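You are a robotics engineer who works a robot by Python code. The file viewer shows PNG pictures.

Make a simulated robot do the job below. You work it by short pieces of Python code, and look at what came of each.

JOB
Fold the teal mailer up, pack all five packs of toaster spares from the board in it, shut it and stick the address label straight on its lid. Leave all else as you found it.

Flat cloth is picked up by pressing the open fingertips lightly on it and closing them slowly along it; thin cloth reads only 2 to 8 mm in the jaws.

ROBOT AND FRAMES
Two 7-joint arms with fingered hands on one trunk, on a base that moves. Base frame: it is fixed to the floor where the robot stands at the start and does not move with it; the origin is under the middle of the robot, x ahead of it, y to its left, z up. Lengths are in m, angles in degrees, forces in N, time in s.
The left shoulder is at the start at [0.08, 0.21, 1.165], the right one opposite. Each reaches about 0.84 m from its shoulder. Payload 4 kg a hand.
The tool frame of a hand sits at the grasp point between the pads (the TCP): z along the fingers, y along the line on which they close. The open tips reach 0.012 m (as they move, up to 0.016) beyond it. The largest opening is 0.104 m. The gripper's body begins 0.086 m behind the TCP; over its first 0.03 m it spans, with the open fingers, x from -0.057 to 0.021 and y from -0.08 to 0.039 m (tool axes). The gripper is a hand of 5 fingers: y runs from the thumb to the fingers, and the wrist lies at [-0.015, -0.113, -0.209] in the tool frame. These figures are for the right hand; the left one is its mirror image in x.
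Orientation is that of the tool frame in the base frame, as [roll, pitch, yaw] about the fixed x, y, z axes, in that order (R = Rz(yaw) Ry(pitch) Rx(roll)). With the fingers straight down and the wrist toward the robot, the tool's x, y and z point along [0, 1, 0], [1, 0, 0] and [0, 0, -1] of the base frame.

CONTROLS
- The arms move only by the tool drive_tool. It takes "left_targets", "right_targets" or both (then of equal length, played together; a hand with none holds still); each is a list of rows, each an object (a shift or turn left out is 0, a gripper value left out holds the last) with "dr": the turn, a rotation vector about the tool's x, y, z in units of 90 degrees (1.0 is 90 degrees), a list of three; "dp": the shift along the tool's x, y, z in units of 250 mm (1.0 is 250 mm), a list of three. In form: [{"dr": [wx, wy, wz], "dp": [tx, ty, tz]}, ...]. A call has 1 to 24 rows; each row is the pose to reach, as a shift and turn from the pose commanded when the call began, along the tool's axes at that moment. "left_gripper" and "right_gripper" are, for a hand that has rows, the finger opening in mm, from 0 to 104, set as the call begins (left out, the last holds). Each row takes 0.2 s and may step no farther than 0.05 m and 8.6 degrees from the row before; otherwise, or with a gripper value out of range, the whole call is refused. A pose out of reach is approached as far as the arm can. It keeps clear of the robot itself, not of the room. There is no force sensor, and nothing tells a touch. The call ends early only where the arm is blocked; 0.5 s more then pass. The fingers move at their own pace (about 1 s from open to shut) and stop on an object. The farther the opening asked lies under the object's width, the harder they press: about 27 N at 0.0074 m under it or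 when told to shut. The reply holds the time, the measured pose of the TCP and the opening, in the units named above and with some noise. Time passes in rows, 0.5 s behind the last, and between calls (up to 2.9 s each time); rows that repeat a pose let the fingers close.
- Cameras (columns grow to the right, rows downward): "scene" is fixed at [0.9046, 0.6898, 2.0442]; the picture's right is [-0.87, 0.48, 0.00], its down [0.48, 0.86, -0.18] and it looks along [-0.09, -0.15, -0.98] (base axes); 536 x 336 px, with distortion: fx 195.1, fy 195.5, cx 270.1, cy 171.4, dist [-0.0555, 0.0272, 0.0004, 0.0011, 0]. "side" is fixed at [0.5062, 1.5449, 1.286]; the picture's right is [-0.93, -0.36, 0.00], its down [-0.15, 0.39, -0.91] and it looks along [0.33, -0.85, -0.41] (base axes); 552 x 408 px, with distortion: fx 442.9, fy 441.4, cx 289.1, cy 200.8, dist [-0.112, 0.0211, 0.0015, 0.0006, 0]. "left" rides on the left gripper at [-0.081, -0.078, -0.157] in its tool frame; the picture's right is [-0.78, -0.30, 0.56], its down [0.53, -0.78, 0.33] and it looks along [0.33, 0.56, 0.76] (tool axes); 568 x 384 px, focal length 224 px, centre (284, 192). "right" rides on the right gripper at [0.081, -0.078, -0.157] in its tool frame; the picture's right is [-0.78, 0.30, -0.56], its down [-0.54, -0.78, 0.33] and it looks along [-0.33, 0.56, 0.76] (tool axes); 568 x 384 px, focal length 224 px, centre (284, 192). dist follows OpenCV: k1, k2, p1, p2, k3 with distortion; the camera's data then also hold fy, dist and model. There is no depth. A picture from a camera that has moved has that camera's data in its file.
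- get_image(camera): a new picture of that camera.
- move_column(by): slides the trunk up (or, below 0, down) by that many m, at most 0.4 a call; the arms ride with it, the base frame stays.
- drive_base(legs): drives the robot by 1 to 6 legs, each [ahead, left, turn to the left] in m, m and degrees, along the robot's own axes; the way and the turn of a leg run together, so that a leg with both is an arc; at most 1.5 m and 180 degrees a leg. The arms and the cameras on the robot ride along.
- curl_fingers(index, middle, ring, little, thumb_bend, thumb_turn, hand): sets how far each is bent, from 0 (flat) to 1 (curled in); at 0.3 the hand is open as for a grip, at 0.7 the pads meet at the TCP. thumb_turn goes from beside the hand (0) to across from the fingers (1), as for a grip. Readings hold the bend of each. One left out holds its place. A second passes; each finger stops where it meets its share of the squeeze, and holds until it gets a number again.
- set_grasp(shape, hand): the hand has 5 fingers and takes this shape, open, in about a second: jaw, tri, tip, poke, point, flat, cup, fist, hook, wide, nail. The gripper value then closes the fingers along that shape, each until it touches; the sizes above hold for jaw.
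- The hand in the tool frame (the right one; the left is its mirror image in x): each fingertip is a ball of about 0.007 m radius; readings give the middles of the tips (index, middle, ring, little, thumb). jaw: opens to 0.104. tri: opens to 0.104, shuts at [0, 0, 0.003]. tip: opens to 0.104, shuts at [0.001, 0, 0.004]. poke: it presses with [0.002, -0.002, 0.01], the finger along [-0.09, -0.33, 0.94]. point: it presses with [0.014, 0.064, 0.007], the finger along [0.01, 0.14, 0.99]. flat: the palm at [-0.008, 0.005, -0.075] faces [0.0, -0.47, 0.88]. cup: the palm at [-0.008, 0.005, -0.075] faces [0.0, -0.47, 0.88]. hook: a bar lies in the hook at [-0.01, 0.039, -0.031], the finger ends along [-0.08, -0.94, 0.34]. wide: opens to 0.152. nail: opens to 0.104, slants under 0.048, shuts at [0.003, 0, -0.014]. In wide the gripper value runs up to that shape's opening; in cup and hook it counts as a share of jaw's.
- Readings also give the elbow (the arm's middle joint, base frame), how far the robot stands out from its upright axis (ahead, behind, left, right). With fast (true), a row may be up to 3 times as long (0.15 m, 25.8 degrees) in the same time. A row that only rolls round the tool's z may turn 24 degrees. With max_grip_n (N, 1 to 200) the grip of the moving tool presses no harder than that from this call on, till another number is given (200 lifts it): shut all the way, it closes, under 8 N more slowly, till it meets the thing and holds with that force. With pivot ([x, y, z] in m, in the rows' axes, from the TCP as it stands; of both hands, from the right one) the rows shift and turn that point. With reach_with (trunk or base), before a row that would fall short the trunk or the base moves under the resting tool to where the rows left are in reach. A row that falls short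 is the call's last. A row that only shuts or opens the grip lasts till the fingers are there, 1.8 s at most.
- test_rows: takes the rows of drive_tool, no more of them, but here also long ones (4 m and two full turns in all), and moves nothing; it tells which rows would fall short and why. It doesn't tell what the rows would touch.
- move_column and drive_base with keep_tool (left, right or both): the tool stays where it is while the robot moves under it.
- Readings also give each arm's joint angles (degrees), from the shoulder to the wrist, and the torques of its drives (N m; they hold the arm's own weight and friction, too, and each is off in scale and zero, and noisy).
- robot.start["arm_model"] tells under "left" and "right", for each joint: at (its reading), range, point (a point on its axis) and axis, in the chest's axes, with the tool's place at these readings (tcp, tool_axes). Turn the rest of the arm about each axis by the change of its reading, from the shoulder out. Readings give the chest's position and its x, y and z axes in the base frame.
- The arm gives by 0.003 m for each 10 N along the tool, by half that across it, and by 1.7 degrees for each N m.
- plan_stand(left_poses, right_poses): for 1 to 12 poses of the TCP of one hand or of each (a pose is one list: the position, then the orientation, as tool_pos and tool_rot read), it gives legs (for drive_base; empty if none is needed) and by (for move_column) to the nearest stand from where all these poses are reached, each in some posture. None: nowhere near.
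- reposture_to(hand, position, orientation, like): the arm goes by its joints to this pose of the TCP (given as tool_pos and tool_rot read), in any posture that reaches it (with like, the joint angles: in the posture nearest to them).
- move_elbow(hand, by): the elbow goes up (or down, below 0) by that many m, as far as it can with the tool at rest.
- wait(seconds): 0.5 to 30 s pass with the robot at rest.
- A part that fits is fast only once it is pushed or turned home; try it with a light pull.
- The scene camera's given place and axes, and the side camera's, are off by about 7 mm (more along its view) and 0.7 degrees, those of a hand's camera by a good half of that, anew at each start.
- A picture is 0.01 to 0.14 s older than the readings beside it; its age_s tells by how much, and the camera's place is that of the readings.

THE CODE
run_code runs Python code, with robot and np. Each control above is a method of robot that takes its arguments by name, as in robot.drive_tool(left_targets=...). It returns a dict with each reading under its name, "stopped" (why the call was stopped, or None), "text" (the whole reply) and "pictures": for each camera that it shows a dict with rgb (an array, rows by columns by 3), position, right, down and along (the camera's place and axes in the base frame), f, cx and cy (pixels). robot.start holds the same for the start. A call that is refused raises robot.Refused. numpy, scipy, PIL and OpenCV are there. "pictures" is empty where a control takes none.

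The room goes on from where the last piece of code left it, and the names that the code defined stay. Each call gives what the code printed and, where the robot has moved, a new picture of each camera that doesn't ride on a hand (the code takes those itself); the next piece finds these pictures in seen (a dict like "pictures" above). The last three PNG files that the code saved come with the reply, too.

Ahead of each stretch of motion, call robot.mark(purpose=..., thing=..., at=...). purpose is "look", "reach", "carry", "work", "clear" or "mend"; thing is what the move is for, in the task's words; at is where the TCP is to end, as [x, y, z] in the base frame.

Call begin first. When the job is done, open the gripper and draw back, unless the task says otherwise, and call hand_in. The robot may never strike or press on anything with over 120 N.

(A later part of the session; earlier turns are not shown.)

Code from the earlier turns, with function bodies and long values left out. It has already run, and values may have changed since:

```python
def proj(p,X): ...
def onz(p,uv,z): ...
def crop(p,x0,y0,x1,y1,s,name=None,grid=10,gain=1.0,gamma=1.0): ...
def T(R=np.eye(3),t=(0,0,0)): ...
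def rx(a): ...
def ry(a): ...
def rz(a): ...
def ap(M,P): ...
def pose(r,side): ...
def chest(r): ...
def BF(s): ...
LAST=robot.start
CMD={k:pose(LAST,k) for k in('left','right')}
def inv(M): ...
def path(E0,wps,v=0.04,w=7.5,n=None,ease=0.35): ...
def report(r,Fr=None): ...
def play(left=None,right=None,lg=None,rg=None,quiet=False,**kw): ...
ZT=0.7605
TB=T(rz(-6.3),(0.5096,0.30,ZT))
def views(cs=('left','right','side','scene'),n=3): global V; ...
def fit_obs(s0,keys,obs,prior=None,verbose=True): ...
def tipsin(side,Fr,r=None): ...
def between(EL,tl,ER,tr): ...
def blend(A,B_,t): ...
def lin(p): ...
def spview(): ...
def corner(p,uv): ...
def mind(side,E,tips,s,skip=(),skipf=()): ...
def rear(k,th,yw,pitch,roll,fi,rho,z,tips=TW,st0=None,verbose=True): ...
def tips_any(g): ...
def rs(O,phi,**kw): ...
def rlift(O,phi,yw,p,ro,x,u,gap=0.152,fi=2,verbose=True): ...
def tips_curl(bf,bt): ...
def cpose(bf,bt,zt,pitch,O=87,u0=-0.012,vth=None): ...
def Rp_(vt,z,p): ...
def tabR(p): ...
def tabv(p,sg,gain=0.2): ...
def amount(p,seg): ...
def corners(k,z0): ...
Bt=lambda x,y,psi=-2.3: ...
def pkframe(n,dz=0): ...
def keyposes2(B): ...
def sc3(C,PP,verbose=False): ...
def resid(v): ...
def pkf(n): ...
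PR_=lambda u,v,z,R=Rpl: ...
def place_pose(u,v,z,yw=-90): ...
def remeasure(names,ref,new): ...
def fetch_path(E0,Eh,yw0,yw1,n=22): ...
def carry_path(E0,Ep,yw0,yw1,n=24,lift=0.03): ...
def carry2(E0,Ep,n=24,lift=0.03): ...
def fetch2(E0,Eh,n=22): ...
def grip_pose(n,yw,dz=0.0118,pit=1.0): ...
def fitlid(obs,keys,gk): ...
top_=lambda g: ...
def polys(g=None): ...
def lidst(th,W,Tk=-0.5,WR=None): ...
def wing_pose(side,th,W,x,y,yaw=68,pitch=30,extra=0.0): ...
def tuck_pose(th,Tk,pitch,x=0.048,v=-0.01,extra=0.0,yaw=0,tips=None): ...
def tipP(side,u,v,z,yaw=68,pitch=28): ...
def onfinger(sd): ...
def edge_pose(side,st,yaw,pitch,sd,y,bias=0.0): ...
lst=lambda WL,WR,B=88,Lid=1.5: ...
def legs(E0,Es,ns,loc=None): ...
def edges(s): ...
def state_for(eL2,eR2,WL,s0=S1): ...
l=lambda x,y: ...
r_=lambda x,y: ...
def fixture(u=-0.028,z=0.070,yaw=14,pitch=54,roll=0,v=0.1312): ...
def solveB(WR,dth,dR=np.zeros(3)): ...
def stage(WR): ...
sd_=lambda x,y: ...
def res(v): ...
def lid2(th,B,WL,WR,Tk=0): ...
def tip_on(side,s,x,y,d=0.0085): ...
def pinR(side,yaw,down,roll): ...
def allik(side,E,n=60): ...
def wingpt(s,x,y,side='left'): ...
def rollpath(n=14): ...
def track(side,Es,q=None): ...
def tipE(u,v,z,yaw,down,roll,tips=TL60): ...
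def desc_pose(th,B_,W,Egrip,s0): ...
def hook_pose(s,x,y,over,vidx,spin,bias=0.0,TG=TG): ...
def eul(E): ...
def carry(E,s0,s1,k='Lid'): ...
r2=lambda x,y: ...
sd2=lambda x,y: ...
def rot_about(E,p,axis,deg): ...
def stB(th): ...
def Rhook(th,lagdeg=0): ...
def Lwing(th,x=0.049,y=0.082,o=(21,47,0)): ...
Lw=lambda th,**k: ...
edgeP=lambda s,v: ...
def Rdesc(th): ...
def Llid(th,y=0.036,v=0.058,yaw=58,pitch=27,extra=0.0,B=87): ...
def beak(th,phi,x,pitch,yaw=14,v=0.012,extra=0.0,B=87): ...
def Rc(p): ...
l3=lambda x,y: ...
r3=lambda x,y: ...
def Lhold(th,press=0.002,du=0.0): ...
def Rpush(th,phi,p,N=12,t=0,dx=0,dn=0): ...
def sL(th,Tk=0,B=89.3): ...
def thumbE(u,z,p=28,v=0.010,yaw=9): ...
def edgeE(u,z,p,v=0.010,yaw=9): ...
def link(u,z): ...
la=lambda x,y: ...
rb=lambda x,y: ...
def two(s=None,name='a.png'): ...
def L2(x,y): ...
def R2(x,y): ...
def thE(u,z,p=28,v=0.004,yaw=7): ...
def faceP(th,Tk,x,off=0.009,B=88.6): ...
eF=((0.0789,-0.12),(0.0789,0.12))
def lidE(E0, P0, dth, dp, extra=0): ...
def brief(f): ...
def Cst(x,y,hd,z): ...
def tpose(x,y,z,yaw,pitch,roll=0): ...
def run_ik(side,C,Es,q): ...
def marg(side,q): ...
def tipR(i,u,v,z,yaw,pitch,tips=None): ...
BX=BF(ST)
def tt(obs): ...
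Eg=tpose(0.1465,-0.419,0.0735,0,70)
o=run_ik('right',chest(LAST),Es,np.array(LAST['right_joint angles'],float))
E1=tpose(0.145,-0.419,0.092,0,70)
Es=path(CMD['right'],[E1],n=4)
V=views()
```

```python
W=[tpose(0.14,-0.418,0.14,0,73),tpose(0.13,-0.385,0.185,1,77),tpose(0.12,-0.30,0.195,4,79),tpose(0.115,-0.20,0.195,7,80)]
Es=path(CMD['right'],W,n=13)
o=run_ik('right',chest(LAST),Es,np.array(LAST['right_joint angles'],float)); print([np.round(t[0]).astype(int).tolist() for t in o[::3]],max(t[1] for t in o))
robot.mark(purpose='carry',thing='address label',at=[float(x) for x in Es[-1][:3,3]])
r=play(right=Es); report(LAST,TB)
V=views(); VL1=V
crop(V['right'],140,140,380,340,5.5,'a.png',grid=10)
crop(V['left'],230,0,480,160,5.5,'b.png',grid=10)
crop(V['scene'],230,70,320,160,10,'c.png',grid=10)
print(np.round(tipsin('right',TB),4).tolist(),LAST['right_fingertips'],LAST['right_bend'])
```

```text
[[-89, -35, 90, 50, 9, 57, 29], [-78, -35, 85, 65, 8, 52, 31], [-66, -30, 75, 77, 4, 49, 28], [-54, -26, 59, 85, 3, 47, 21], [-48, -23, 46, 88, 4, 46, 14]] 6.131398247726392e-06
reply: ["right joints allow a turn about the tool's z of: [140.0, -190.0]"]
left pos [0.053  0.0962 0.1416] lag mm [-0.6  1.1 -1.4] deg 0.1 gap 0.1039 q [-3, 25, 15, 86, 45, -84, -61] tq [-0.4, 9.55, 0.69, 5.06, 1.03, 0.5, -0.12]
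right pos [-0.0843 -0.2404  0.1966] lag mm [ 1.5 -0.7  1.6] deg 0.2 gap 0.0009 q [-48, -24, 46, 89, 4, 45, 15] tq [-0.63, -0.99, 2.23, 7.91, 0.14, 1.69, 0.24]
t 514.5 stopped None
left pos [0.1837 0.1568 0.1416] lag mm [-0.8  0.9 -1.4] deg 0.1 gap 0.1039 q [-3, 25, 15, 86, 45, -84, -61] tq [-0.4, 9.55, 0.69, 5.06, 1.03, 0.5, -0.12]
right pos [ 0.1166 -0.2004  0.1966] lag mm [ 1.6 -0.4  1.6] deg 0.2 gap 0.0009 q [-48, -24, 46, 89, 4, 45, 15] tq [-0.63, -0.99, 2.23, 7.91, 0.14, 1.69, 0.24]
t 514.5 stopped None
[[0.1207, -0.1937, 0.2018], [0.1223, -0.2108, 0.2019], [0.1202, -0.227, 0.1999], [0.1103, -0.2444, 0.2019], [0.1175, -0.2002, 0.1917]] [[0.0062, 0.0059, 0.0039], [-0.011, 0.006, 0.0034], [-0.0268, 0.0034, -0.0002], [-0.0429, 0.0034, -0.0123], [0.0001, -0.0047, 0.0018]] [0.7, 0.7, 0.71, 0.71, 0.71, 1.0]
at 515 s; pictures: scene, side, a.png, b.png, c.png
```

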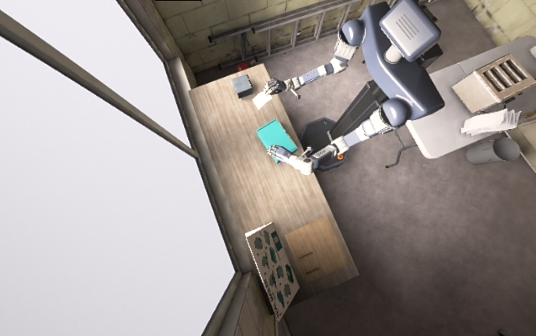

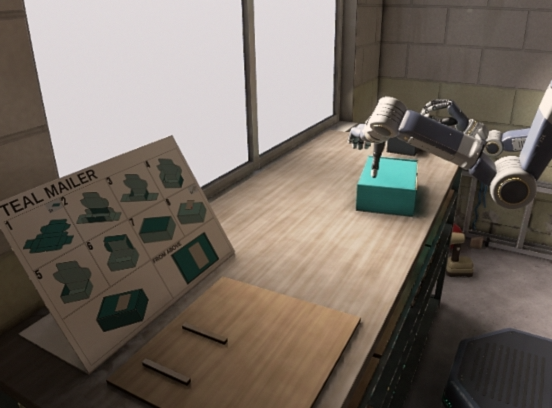

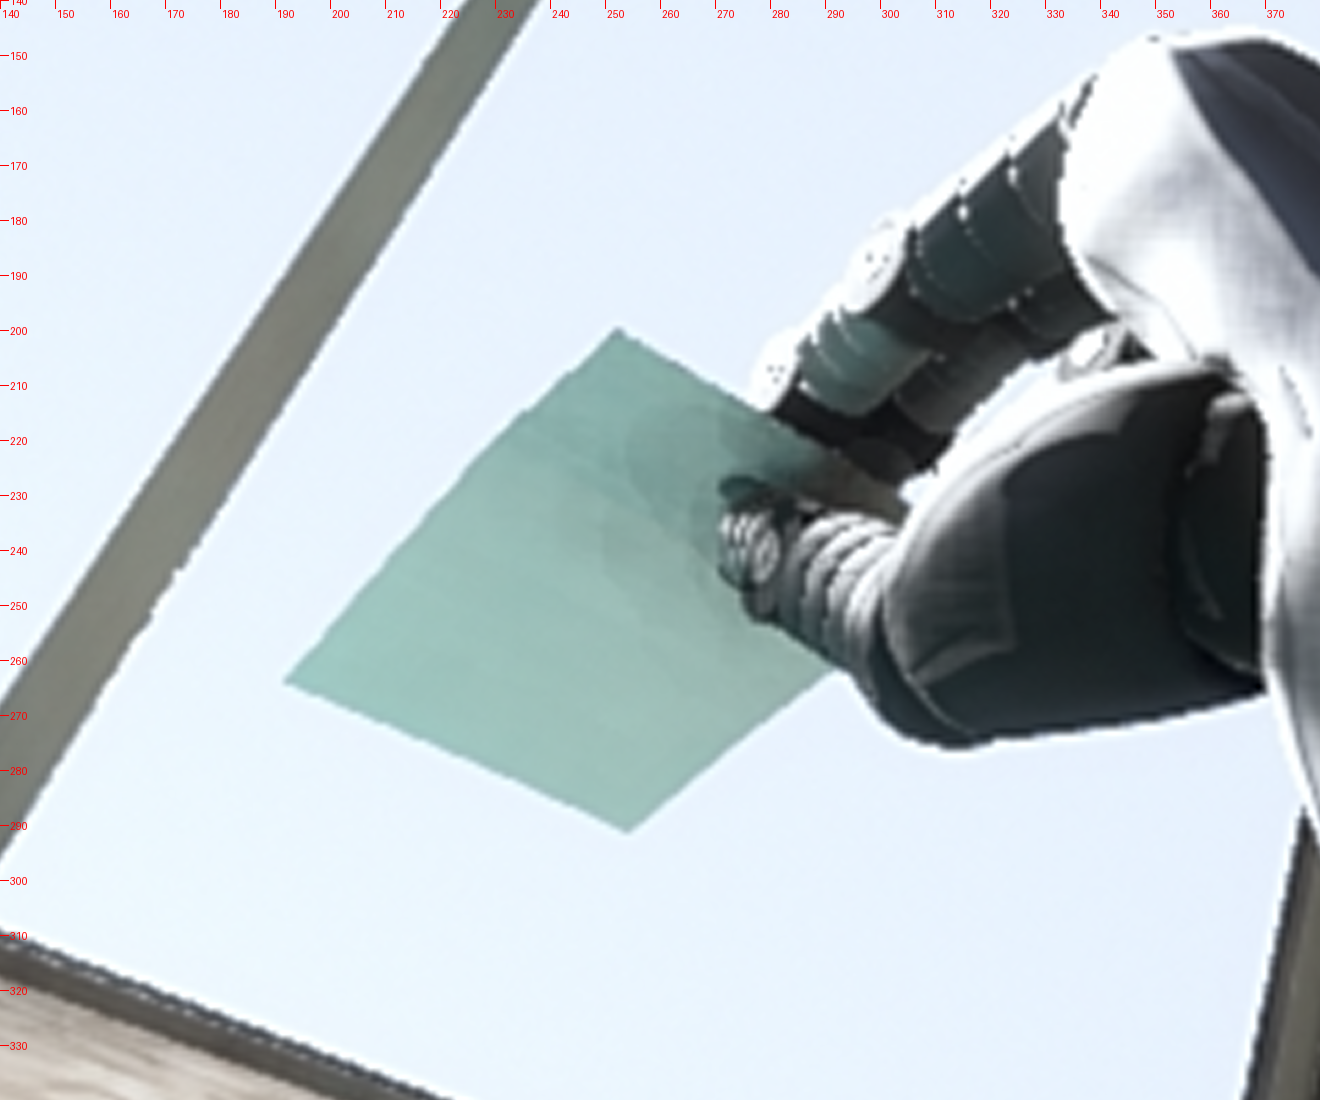

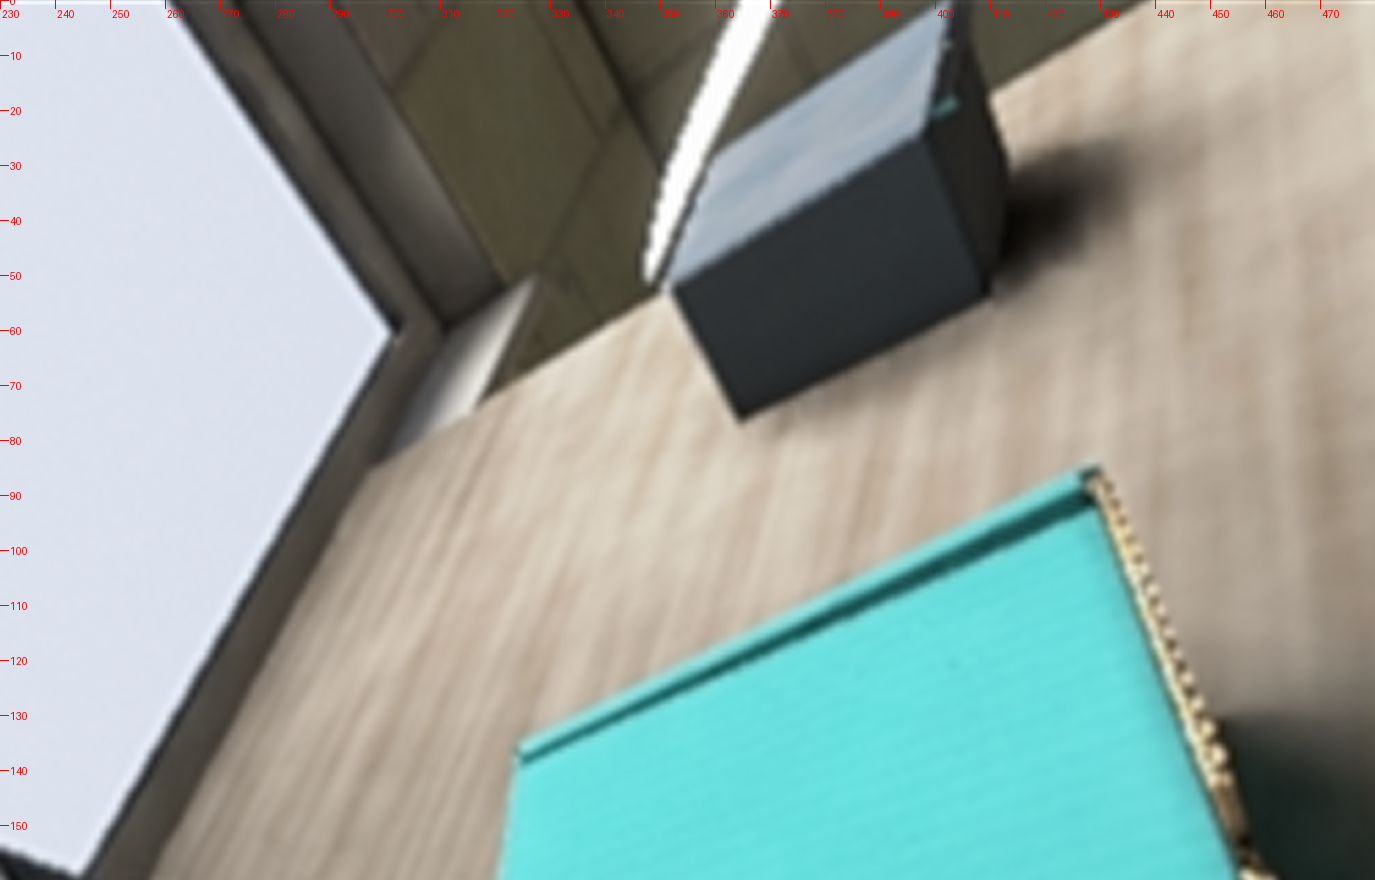

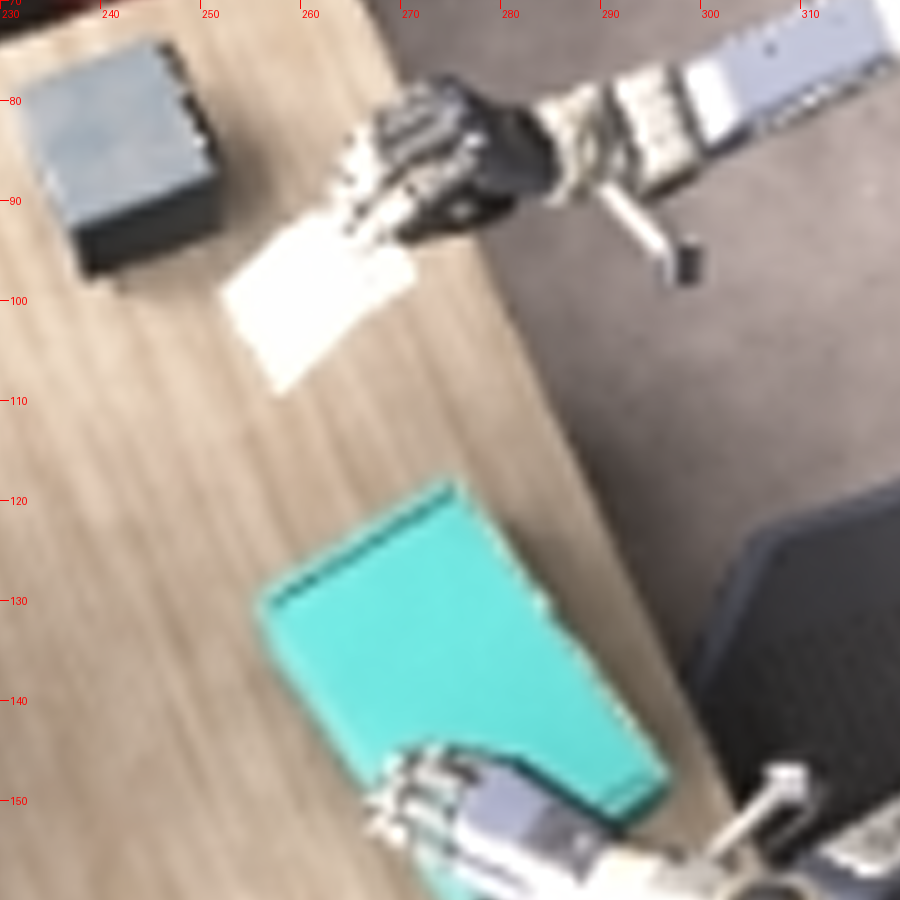

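```python
from scipy.optimize import least_squares
LL,LW=0.116,0.076
def labpts(F,phis,ss,ws):
    # F: frame at the near edge's middle (x along, y left); phis: downward slope of 6 strips
    n=len(phis); seg=LL/n; out=[]
    for s_,w_ in zip(ss,ws):
        x=z=0; rem=s_
        for ph in phis:
            d=min(seg,rem); x+=d*np.cos(np.radians(ph)); z-=d*np.sin(np.radians(ph)); rem-=d
            if rem<=1e-9: break
        out.append([x,w_,z])
    return ap(F,np.array(out))
def labmodel(x):
    F=TB@T(rz(x[3])@rx(x[4]),x[:3])
    prof=np.array([0,0.45,0.75,0.92,0.98,1.0])
    return F,x[5]+x[6]*prof
def labfit(x0,obs,prior=None,model=labmodel):
    def rs_(x):
        F,ph=model(x); o=[]
        for p,loc,uv,wt in obs:
            if isinstance(loc[0],tuple):
                tt_=np.linspace(0,1,40); ss=loc[0][0]+(loc[1][0]-loc[0][0])*tt_; ws=loc[0][1]+(loc[1][1]-loc[0][1])*tt_
                P=np.array(proj(p,labpts(F,ph,ss,ws))).reshape(-1,2)
                k=np.clip(np.argmin(np.linalg.norm(P-uv,axis=1)),0,38); d=P[k+1]-P[k]; d/=np.linalg.norm(d)
                o.append(wt*(d[0]*(uv[1]-P[k][1])-d[1]*(uv[0]-P[k][0])))
            else:
                o+=list(wt*(np.array(proj(p,labpts(F,ph,[loc[0]],[loc[1]]))).ravel()-uv))
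        if prior: o+=prior(x)
        return np.array(o)
    R_=least_squares(rs_,x0,x_scale=[0.001]*3+[1]*(len(x0)-3))
    J=R_.jac; sd=np.sqrt(np.diag(np.linalg.pinv(J.T@J)))
    print(np.round(R_.x,4),'\n sd',np.round(sd,4),'\n res',np.round(R_.fun,1)); return R_.x
h=LW/2
ra=lambda x,y:np.array([140+x/5.5-0.41,140+y/5.5-0.41]); lb=lambda x,y:np.array([230+x/5.5-0.41,y/5.5-0.41]); sc_=lambda x,y:np.array([230+x/10-0.45,70+y/10-0.45])
Rp,Lp,Sp=V['right'],V['left'],V['scene']
eL=((0,h),(LL,h)); eR=((0,-h),(LL,-h)); eN=((0,h),(0,-h)); eFar=((LL,h),(LL,-h))
obs=[(Rp,(0,h),ra(617,326),1),(Rp,(LL,h),ra(282,682),1),(Rp,(LL,-h),ra(628,833),1),(Rp,eL,ra(525,408),1),(Rp,eL,ra(470,468),1),(Rp,eL,ra(390,555),1),(Rp,eR,ra(830,670),1),(Rp,eR,ra(720,755),1),(Rp,eN,ra(770,412),1),(Rp,eN,ra(897,487),1),
 (Lp,(LL,h),lb(652,283),0.7),(Lp,eL,lb(770,5),0.7),(Lp,eR,lb(725,5),0.5),
 (Sp,(LL,h),sc_(278,397),0.5),(Sp,(LL,-h),sc_(219,290),0.5),(Sp,(0,h),sc_(417,278),0.5)]
tips=tipsin('right',TB); pin=(tips[4]+0.5*(tips[0]+tips[1]))/2
def pri(x):
    F,ph=labmodel(x); P=ap(inv(F@T(ry(ph[0])))@TB,pin)[0]
    return [P[2]/0.002]
xl=labfit(np.array([0.105,-0.2,0.2,7,0,20,10.]),obs,pri)
F,ph=labmodel(xl); print(np.round(ph,1)); print('pinch in label',np.round(ap(inv(F@T(ry(ph[0])))@TB,pin),4))
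print(np.round(ap(inv(TB),labpts(F,ph,[0,0,LL,LL],[h,-h,h,-h])),4))
Er=pose(LAST,'right'); FinT=inv(Er)@F; PH1=ph.copy(); print(np.round(FinT,4))
```

```text
[ 0.1011 -0.2001  0.2064  7.2112 -1.7824 17.7097 17.1331] 
 sd [0.0018 0.0006 0.0008 0.5279 0.6765 3.1593 4.3309] 
 res [ 0.  -0.1 -0.8  0.7  0.1 -0.7  0.1 -0.3  0.   0.7  0.3 -0.3 -0.2 -0.9
 -1.5  0.3  0.7  0.2 -0.2  0.3  0.3  0.4 -0.1 -1.9]
[17.7 25.4 30.6 33.5 34.5 34.8]
pinch in label [[ 0.0202 -0.0031 -0.0038]]
[[ 0.0964 -0.1624  0.2052]
 [ 0.1059 -0.2378  0.2075]
 [ 0.1962 -0.1516  0.1485]
 [ 0.2058 -0.2269  0.1509]]
[[ 0.0054  0.9994  0.0346  0.0022]
 [ 0.1736 -0.035   0.9842  0.0069]
 [ 0.9848  0.0007 -0.1737 -0.0168]
 [ 0.      0.      0.      1.    ]]
at 515 s; pictures: none, as the robot has not moved
```

```python
import cv2
from PIL import Image
ims=[robot.get_image(camera='side')['pictures']['side']['rgb'].astype(np.float32) for _ in range(6)]
im=np.mean(ims,0)
# rectify the card by its four corners
src=np.float32([[-14,203],[172,135],[236,253],[82,372]])
src=np.float32([[0,195],[172,135],[236,253],[82,372]])
c=im[130:380,0:250]; c=np.clip((c/160)**0.9*255,0,255).astype(np.uint8)
Image.fromarray(c).resize((1500,1500),Image.BICUBIC).save('a.png')
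c=im[225:295,160:230]; c=np.clip((c/130)*255,0,255).astype(np.uint8)
Image.fromarray(c).resize((1120,1120),Image.BICUBIC).save('b.png')
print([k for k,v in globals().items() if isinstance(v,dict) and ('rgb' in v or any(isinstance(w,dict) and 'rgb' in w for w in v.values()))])
```

```text
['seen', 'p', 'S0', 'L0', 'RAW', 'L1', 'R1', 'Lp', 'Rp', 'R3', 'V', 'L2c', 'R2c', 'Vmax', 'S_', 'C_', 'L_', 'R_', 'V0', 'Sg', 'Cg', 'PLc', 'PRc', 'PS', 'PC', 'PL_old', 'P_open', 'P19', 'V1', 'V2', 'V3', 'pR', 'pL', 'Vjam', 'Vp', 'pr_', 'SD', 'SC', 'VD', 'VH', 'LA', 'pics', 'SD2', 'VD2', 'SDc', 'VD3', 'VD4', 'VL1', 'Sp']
at 515 s; pictures: a.png, b.png
```

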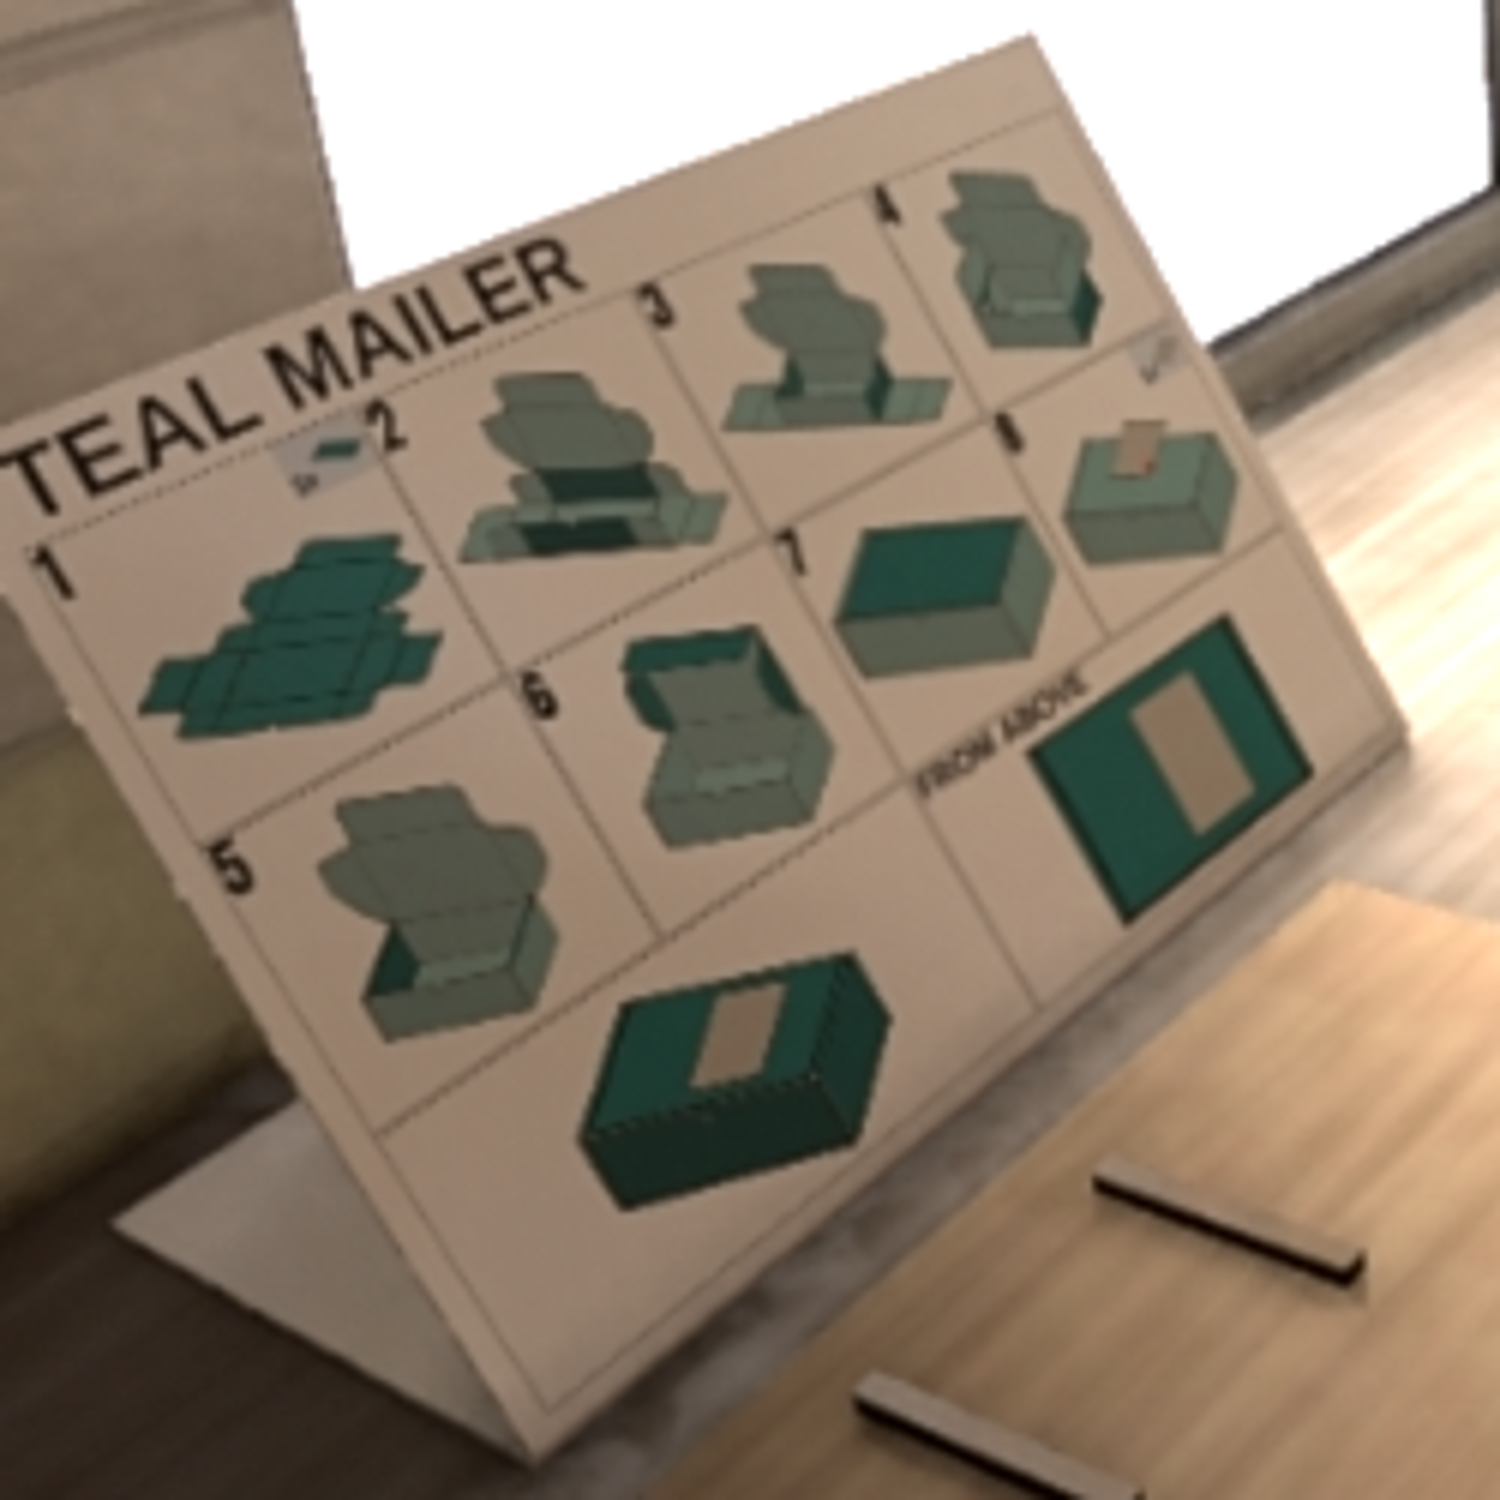

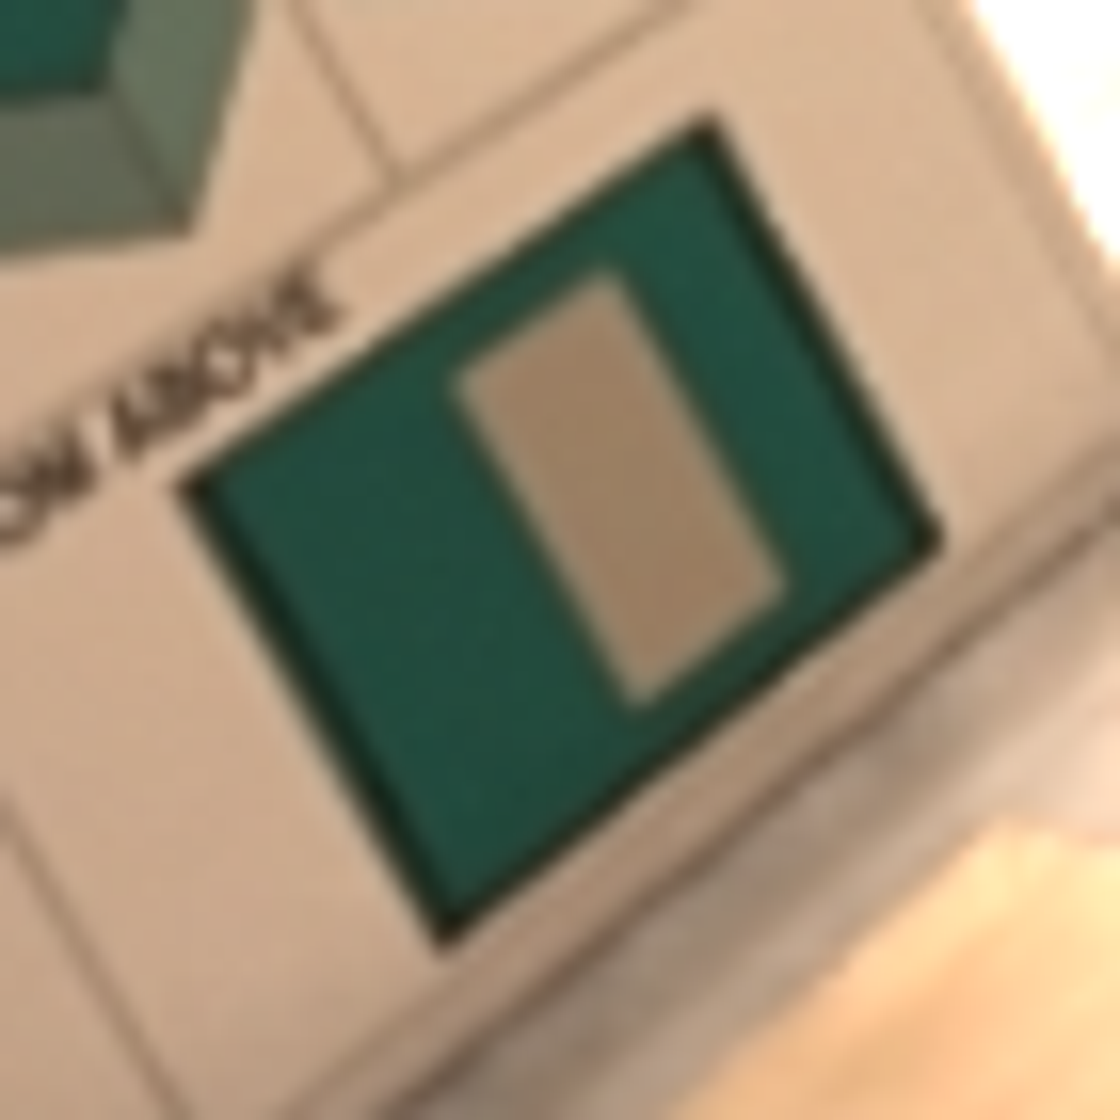

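```python
Hc=cv2.getPerspectiveTransform(np.float32([[170,487],[712,110],[948,540],[440,957]]),np.float32([[0.0778,0.123],[0.0778,-0.123],[-0.0778,-0.123],[-0.0778,0.123]]))
Q=cv2.perspectiveTransform(np.float32([[[448,378],[608,268],[795,590],[636,713]]]),Hc)[0]; print(np.round(Q,4),Q.mean(0))
VLAB=-0.021
# label frame -> hand: near-edge frame is level in roll and square to the box
def handfor(Fbox): return BX@Fbox@inv(FinT)
far=labpts(np.eye(4),PH1,[LL],[0])[0]; print(far)
Fh=T(np.eye(3),np.array([0.058,VLAB,0.0805+0.011])-far)
Eh=handfor(Fh); print(np.round(inv(BX)@Eh,4))
Emid=blend(CMD['right'],Eh,0.6); Emid[2,3]=ZT+0.18
Es=path(CMD['right'],[Emid,Eh],n=9)
o=run_ik('right',chest(LAST),Es,np.array(LAST['right_joint angles'],float)); print([np.round(t[0]).astype(int).tolist() for t in o[::2]],max(t[1] for t in o))
TRn=np.array(LAST['right_fingertips']); TLn=np.array(LAST['left_fingertips'])
print(between(CMD['left'],TLn*[-1,1,1],Eh,TRn))
robot.mark(purpose='carry',thing='address label',at=[float(x) for x in Eh[:3,3]])
r=play(right=Es)
V=views(); VL2=V
def drawlab(p,F,ph,box,sc,name=None,gain=1.0,s=None):
    from PIL import ImageDraw
    im=crop(p,*box,sc,grid=20,gain=gain).convert('RGB'); d=ImageDraw.Draw(im)
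    ss=list(np.linspace(0,LL,7)); P=np.vstack([labpts(F,ph,ss,[h]*7),labpts(F,ph,ss[::-1],[-h]*7)])
    tg=ap(BX,np.array([[-LL/2,VLAB+h,0.079],[LL/2,VLAB+h,0.0805],[LL/2,VLAB-h,0.0805],[-LL/2,VLAB-h,0.079]]))
    bx=ap(BX,np.array([[-0.076,0.1225,0.0818],[0.076,0.1225,0.0818],[0.076,-0.1225,0.0818],[-0.076,-0.1225,0.0818]]))
    for Q,col in ((P,(255,0,255)),(tg,(255,0,0)),(bx,(0,0,255))):
        uv=(np.array(proj(p,Q)).reshape(-1,2)+0.5-np.array(box[:2]))*sc
        d.line([tuple(x) for x in uv]+[tuple(uv[0])],fill=col)
    if name: im.save(name)
    return im
Fnow=pose(LAST,'right')@FinT
drawlab(V['left'],Fnow,PH1,(280,20,568,340),4,'a.png')
drawlab(V['right'],Fnow,PH1,(40,140,400,384),3.6,'b.png')
crop(V['left'],300,40,520,240,6,'c.png',grid=10)
```

```text
[[ 0.0572  0.0186]
 [ 0.0562 -0.0553]
 [-0.0592 -0.0581]
 [-0.058   0.0187]] [-0.0009 -0.019 ]
[ 0.1005  0.     -0.0567]
[[ 0.0054  0.1736  0.9848 -0.0271]
 [ 0.9994 -0.035   0.0007 -0.023 ]
 [ 0.0346  0.9842 -0.1737  0.1384]
 [ 0.      0.      0.      1.    ]]
[[-46, -22, 42, 90, 5, 44, 11], [-42, -19, 31, 90, 9, 44, 2], [-40, -15, 21, 87, 14, 45, -8], [-40, -10, 13, 80, 19, 48, -16], [-41, -5, 8, 72, 23, 54, -20]] 7.1594651147518765e-06
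L indexT - R indexT 93 mm
reply: ["right joints allow a turn about the tool's z of: [170.0, -140.0]"]
left pos [0.0538 0.0975 0.1415] lag mm [ 0.2  2.4 -1.5] deg 0.1 gap 0.1039 q [-3, 25, 15, 86, 45, -84, -61] tq [-0.6, 9.81, 0.57, 5.18, 1.05, 0.46, -0.15]
right pos [-0.0266 -0.025   0.138 ] lag mm [ 0.5 -2.  -0.4] deg 0.3 gap 0.0009 q [-39, -6, 7, 73, 22, 53, -20] tq [-0.23, 4.33, 0.55, 7.86, -0.5, 1.52, 0.23]
t 517.4 stopped None
at 517 s; pictures: scene, side, a.png, b.png, c.png
```

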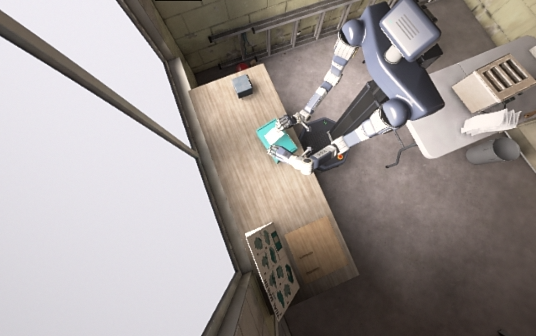

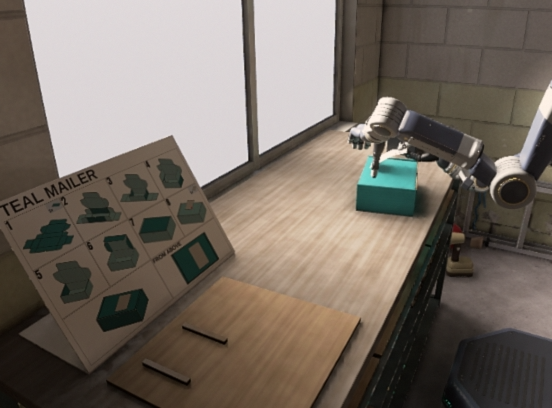

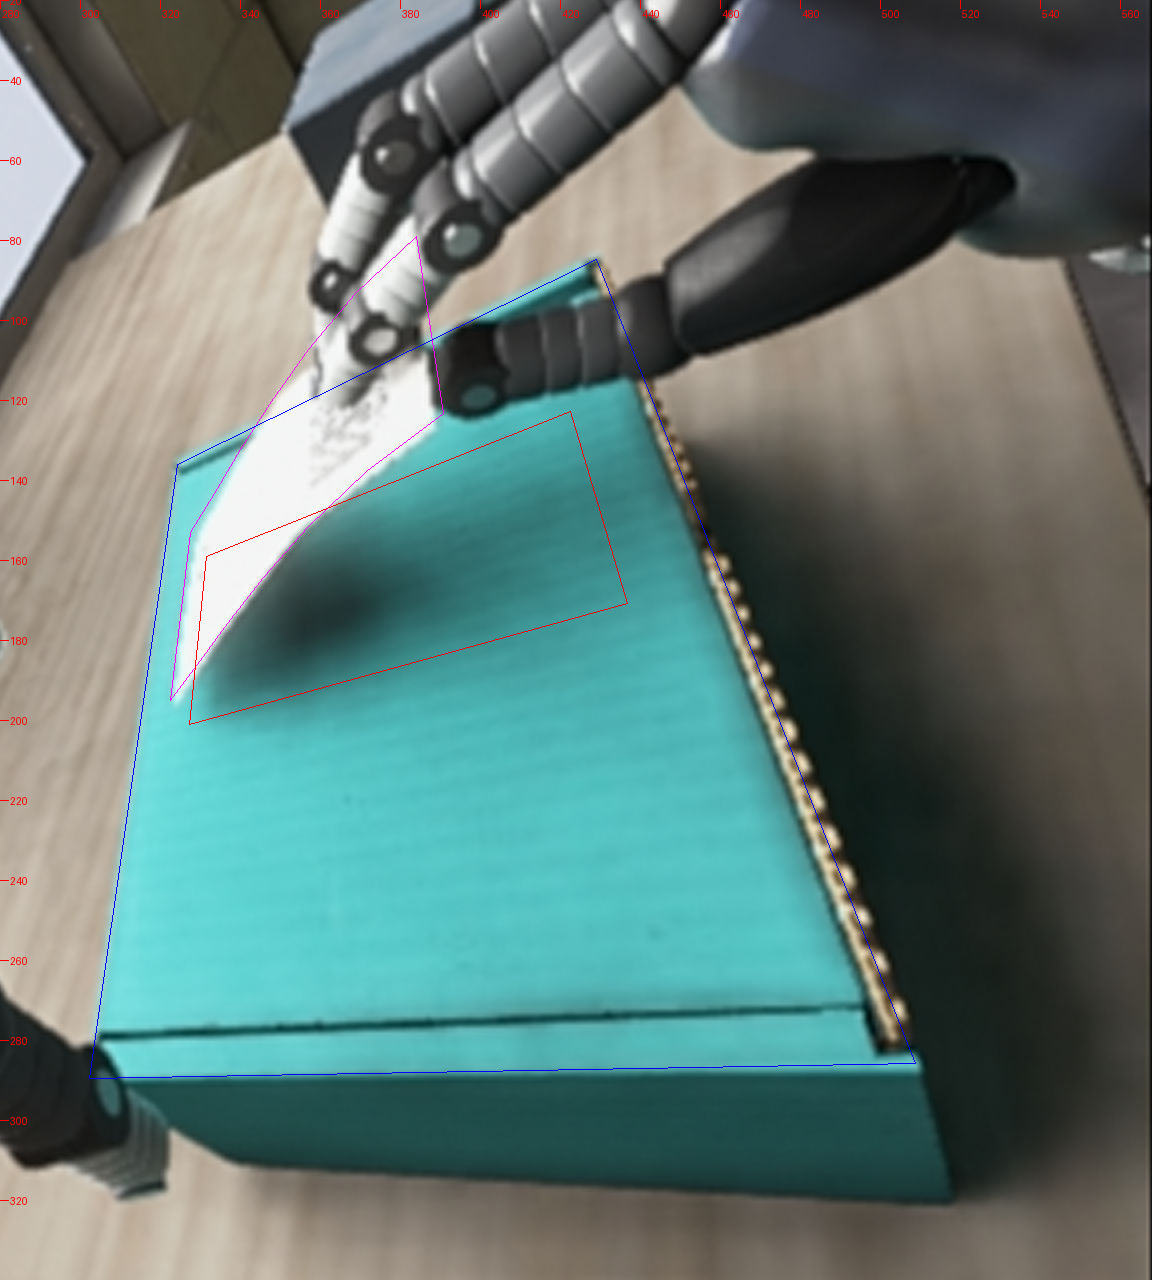

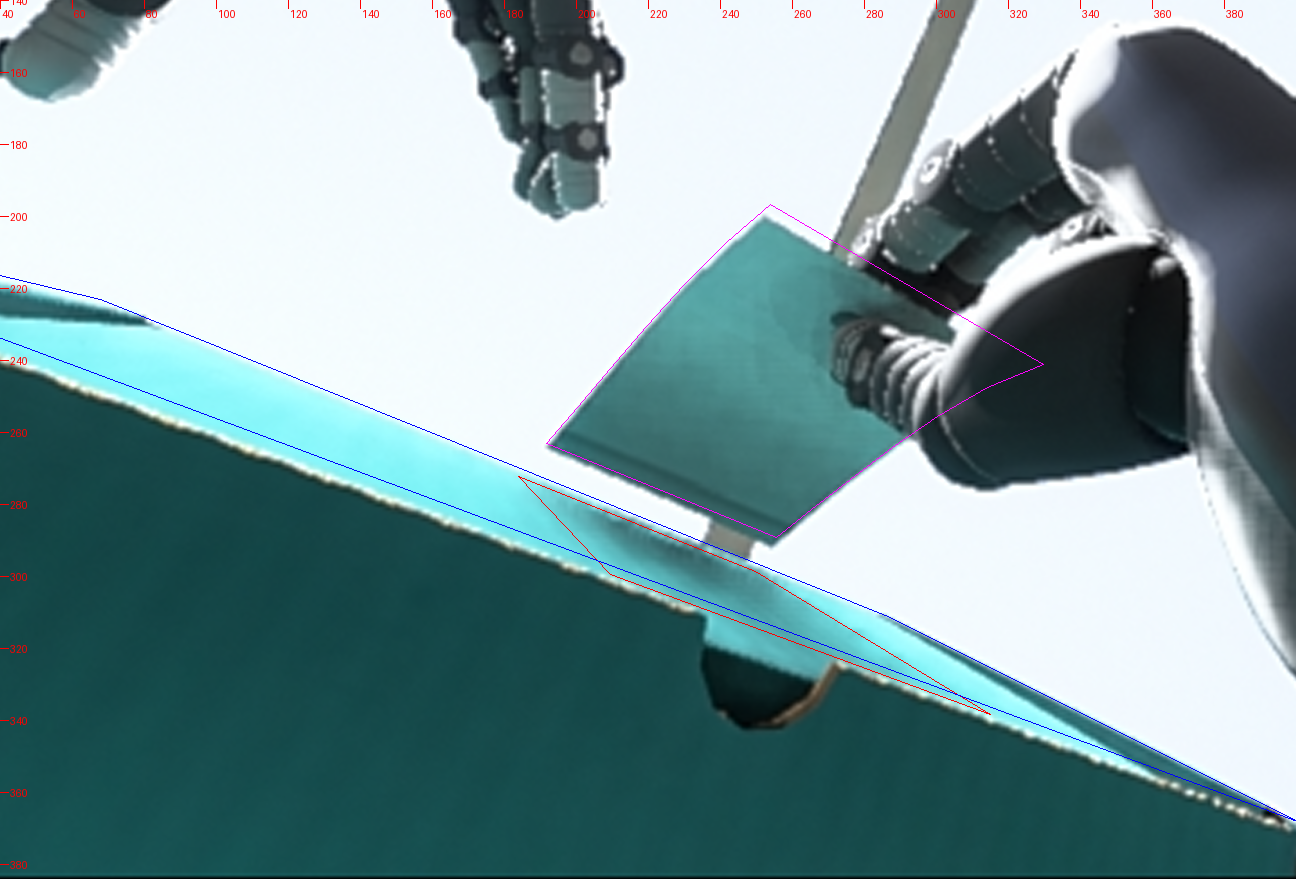

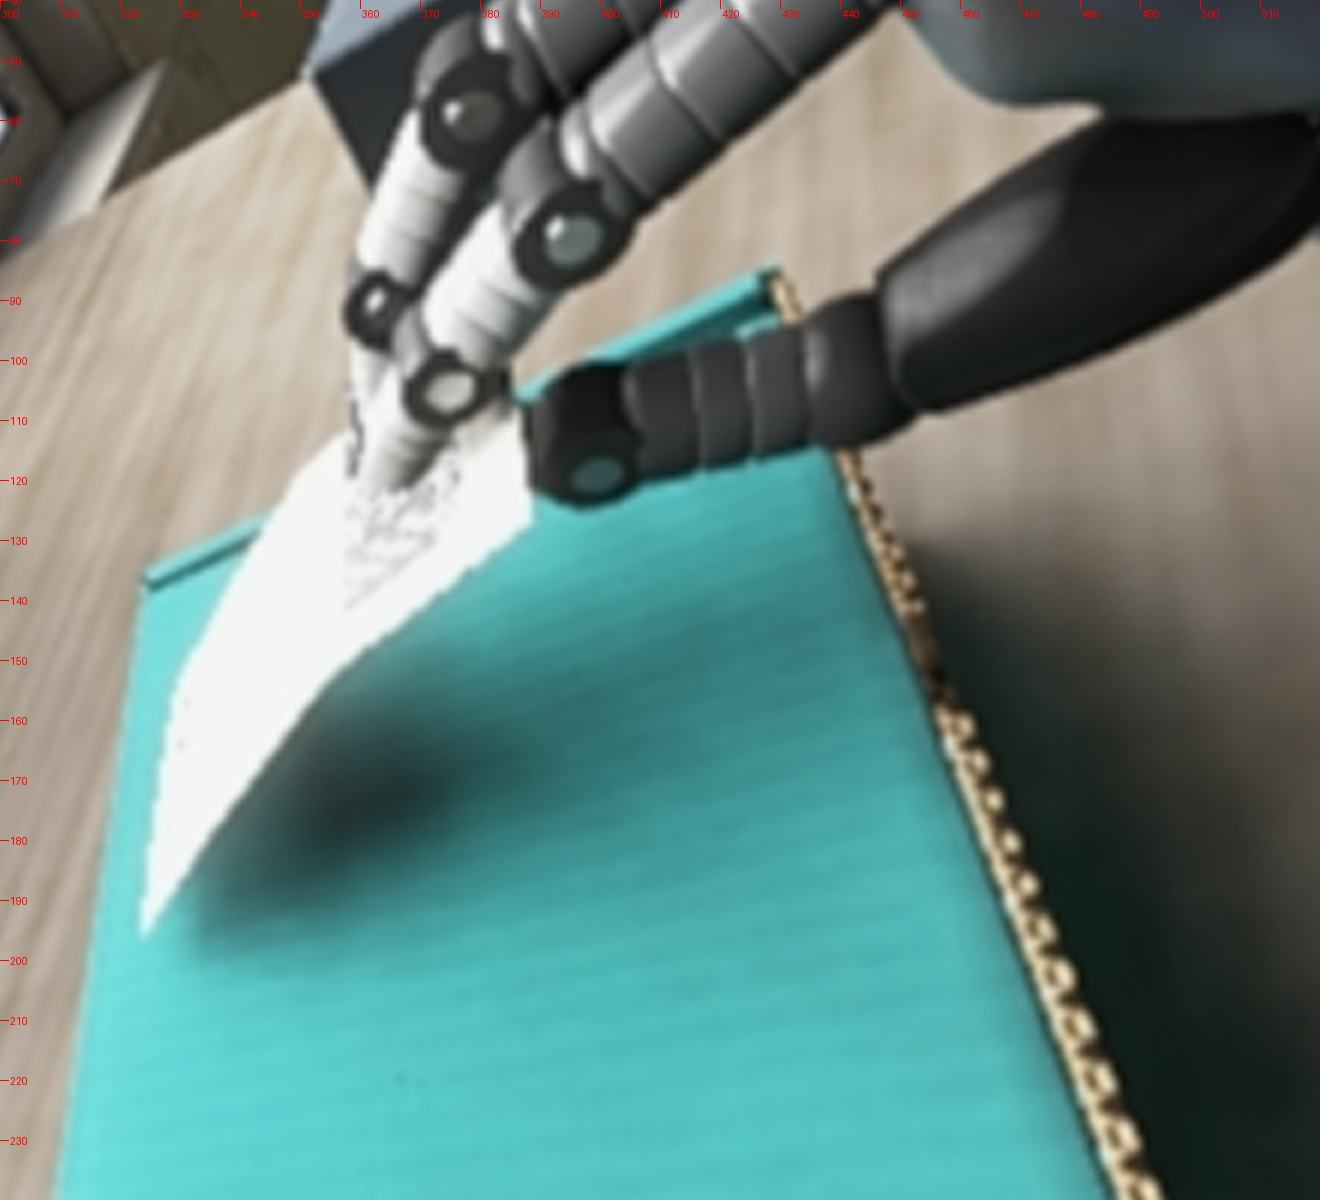

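```python
Rp,Lp=V['right'],V['left']
la4=lambda x,y:np.array([280+x/4-0.5,20+y/4-0.5]); lc6=lambda x,y:np.array([300+x/6-0.5,40+y/6-0.5]); rb36=lambda x,y:np.array([40+x/3.6-0.5,140+y/3.6-0.5])
obs=[(Lp,'OL',(0,0.076),la4(953,1201)),(Lp,'OL',(0,-0.076),la4(238,1162)),(Lp,'OL',(0.0799,0.076),la4(919,1066)),(Lp,'OL',((0.0799,0.076),(0.0799,-0.076)),la4(150,1077)),
 (Lp,'F',eF,la4(893,1025)),(Lp,'F',eF,la4(718,575)),(Lp,'F',eF,la4(600,275)),(Lp,'OR',(0.0799,0.076),la4(176,464)),(Lp,'OR',(0.0799,-0.076),la4(597,260)),
 (Lp,'B',((0.079,-0.12),(0.079,0.12)),la4(141,700)),(Lp,'B',((0.079,-0.12),(0.079,0.12)),la4(103,1000)),
 (Rp,'F',eF,rb36(50,378)),(Rp,'F',eF,rb36(690,609)),(Rp,'F',eF,rb36(1280,822)),(Rp,'F',(0.0789,-0.016),rb36(706,615)),(Rp,'F',(0.0789,0.016),rb36(838,663))]
s3=fit_obs(sL(-2,89),['x','y','yaw','F','B'],obs,prior={'B':1})
Bn=BF(s3)
obs=[(Rp,(0,h),rb36(766,216),1),(Rp,(LL,h),rb36(547,446),1),(Rp,(LL,-h),rb36(774,547),1),(Rp,eR,rb36(900,445),1),(Rp,eL,rb36(685,290),1),(Rp,eN,rb36(945,320),1),
 (Lp,(LL,h),lc6(142,938),1),(Lp,(LL,-h),lc6(176,688),1),(Lp,(0,h),lc6(535,522),1),(Lp,eL,lc6(330,682),1),(Lp,eL,lc6(240,808),1),(Lp,eR,lc6(262,520),1),(Lp,eR,lc6(345,430),1),(Lp,eN,lc6(518,400),1)]
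P0=(inv(TB)@Fnow)[:3,3]
xl=labfit(np.r_[P0,11.5,0,18,17],obs)
F,ph=labmodel(xl); print(np.round(ph,1))
for B_ in (BX,Bn):
    print(np.round(ap(inv(B_),labpts(F,ph,[0,0,LL,LL],[h,-h,h,-h])),4).tolist(), 'yaw',np.round(np.degrees(np.arctan2((inv(B_)@F)[1,0],(inv(B_)@F)[0,0])),2))
print(np.round(tipsin('right',Bn),4).tolist())
# thumb's underside, taken in the plane through the thumb
def onv(p,uv,v,B_):
    o=ap(inv(B_),p['position'])[0]; q=ap(inv(B_),onz(p,uv,ZT))[0]; t=(v-o[1])/(q[1]-o[1]); return o+t*(q-o)
vt=tipsin('right',Bn)[4][1]
for px in [(585,510),(585,362),(700,484),(700,345),(860,447),(860,293),(935,412),(1150,330)]: print(px,np.round(onv(Lp,lc6(*px),vt,Bn),4))
```

```text
x 0.6654(0.0005) y 0.3347(0.0006) yaw 5.32(0.2) F 91.17(0.6) B 89.18(0.7) | res [  0.3   0.3   3.    1.5  -0.9  -2.   -0.5   0.1   0.4   0.3   0.7   1.
   0.2   0.8   0.7  -0.4  -0.8  -1.2  -1.1 -15.2  -3.9   2.5   2.5]
[ 0.116   0.0213  0.1456 10.8416  0.1914 17.416  17.9506] 
 sd [0.0005 0.0005 0.0005 0.4304 0.516  1.739  2.4651] 
 res [-0.7 -0.4 -0.9  1.5 -0.2  0.1  0.8 -0.4 -0.2 -1.  -0.3 -1.  -0.3  0.3
 -1.1  0.6 -1.3  1.3 -1.6 -0.8]
[17.4 25.5 30.9 33.9 35.  35.4]
[[-0.04, 0.0149, 0.1457], [-0.041, -0.0611, 0.1455], [0.0601, 0.0139, 0.0886], [0.0592, -0.0621, 0.0884]] yaw -0.7
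[[-0.0399, 0.0153, 0.1457], [-0.041, -0.0607, 0.1455], [0.0602, 0.0142, 0.0886], [0.0592, -0.0618, 0.0884]] yaw -0.78
[[-0.0217, -0.0186, 0.1433], [-0.0223, -0.0358, 0.143], [-0.0264, -0.0515, 0.1406], [-0.0385, -0.0675, 0.1422], [-0.0256, -0.0243, 0.1331]]
(585, 510) [-0.0398 -0.0243  0.1148]
(585, 362) [-0.0485 -0.0243  0.1404]
(700, 484) [-0.0559 -0.0243  0.1105]
(700, 345) [-0.0627 -0.0243  0.1343]
(860, 447) [-0.0768 -0.0243  0.1051]
(860, 293) [-0.0822 -0.0243  0.1306]
(935, 412) [-0.0865 -0.0243  0.1059]
(1150, 330) [-0.1111 -0.0243  0.1049]
at 517 s; pictures: none, as the robot has not moved
```

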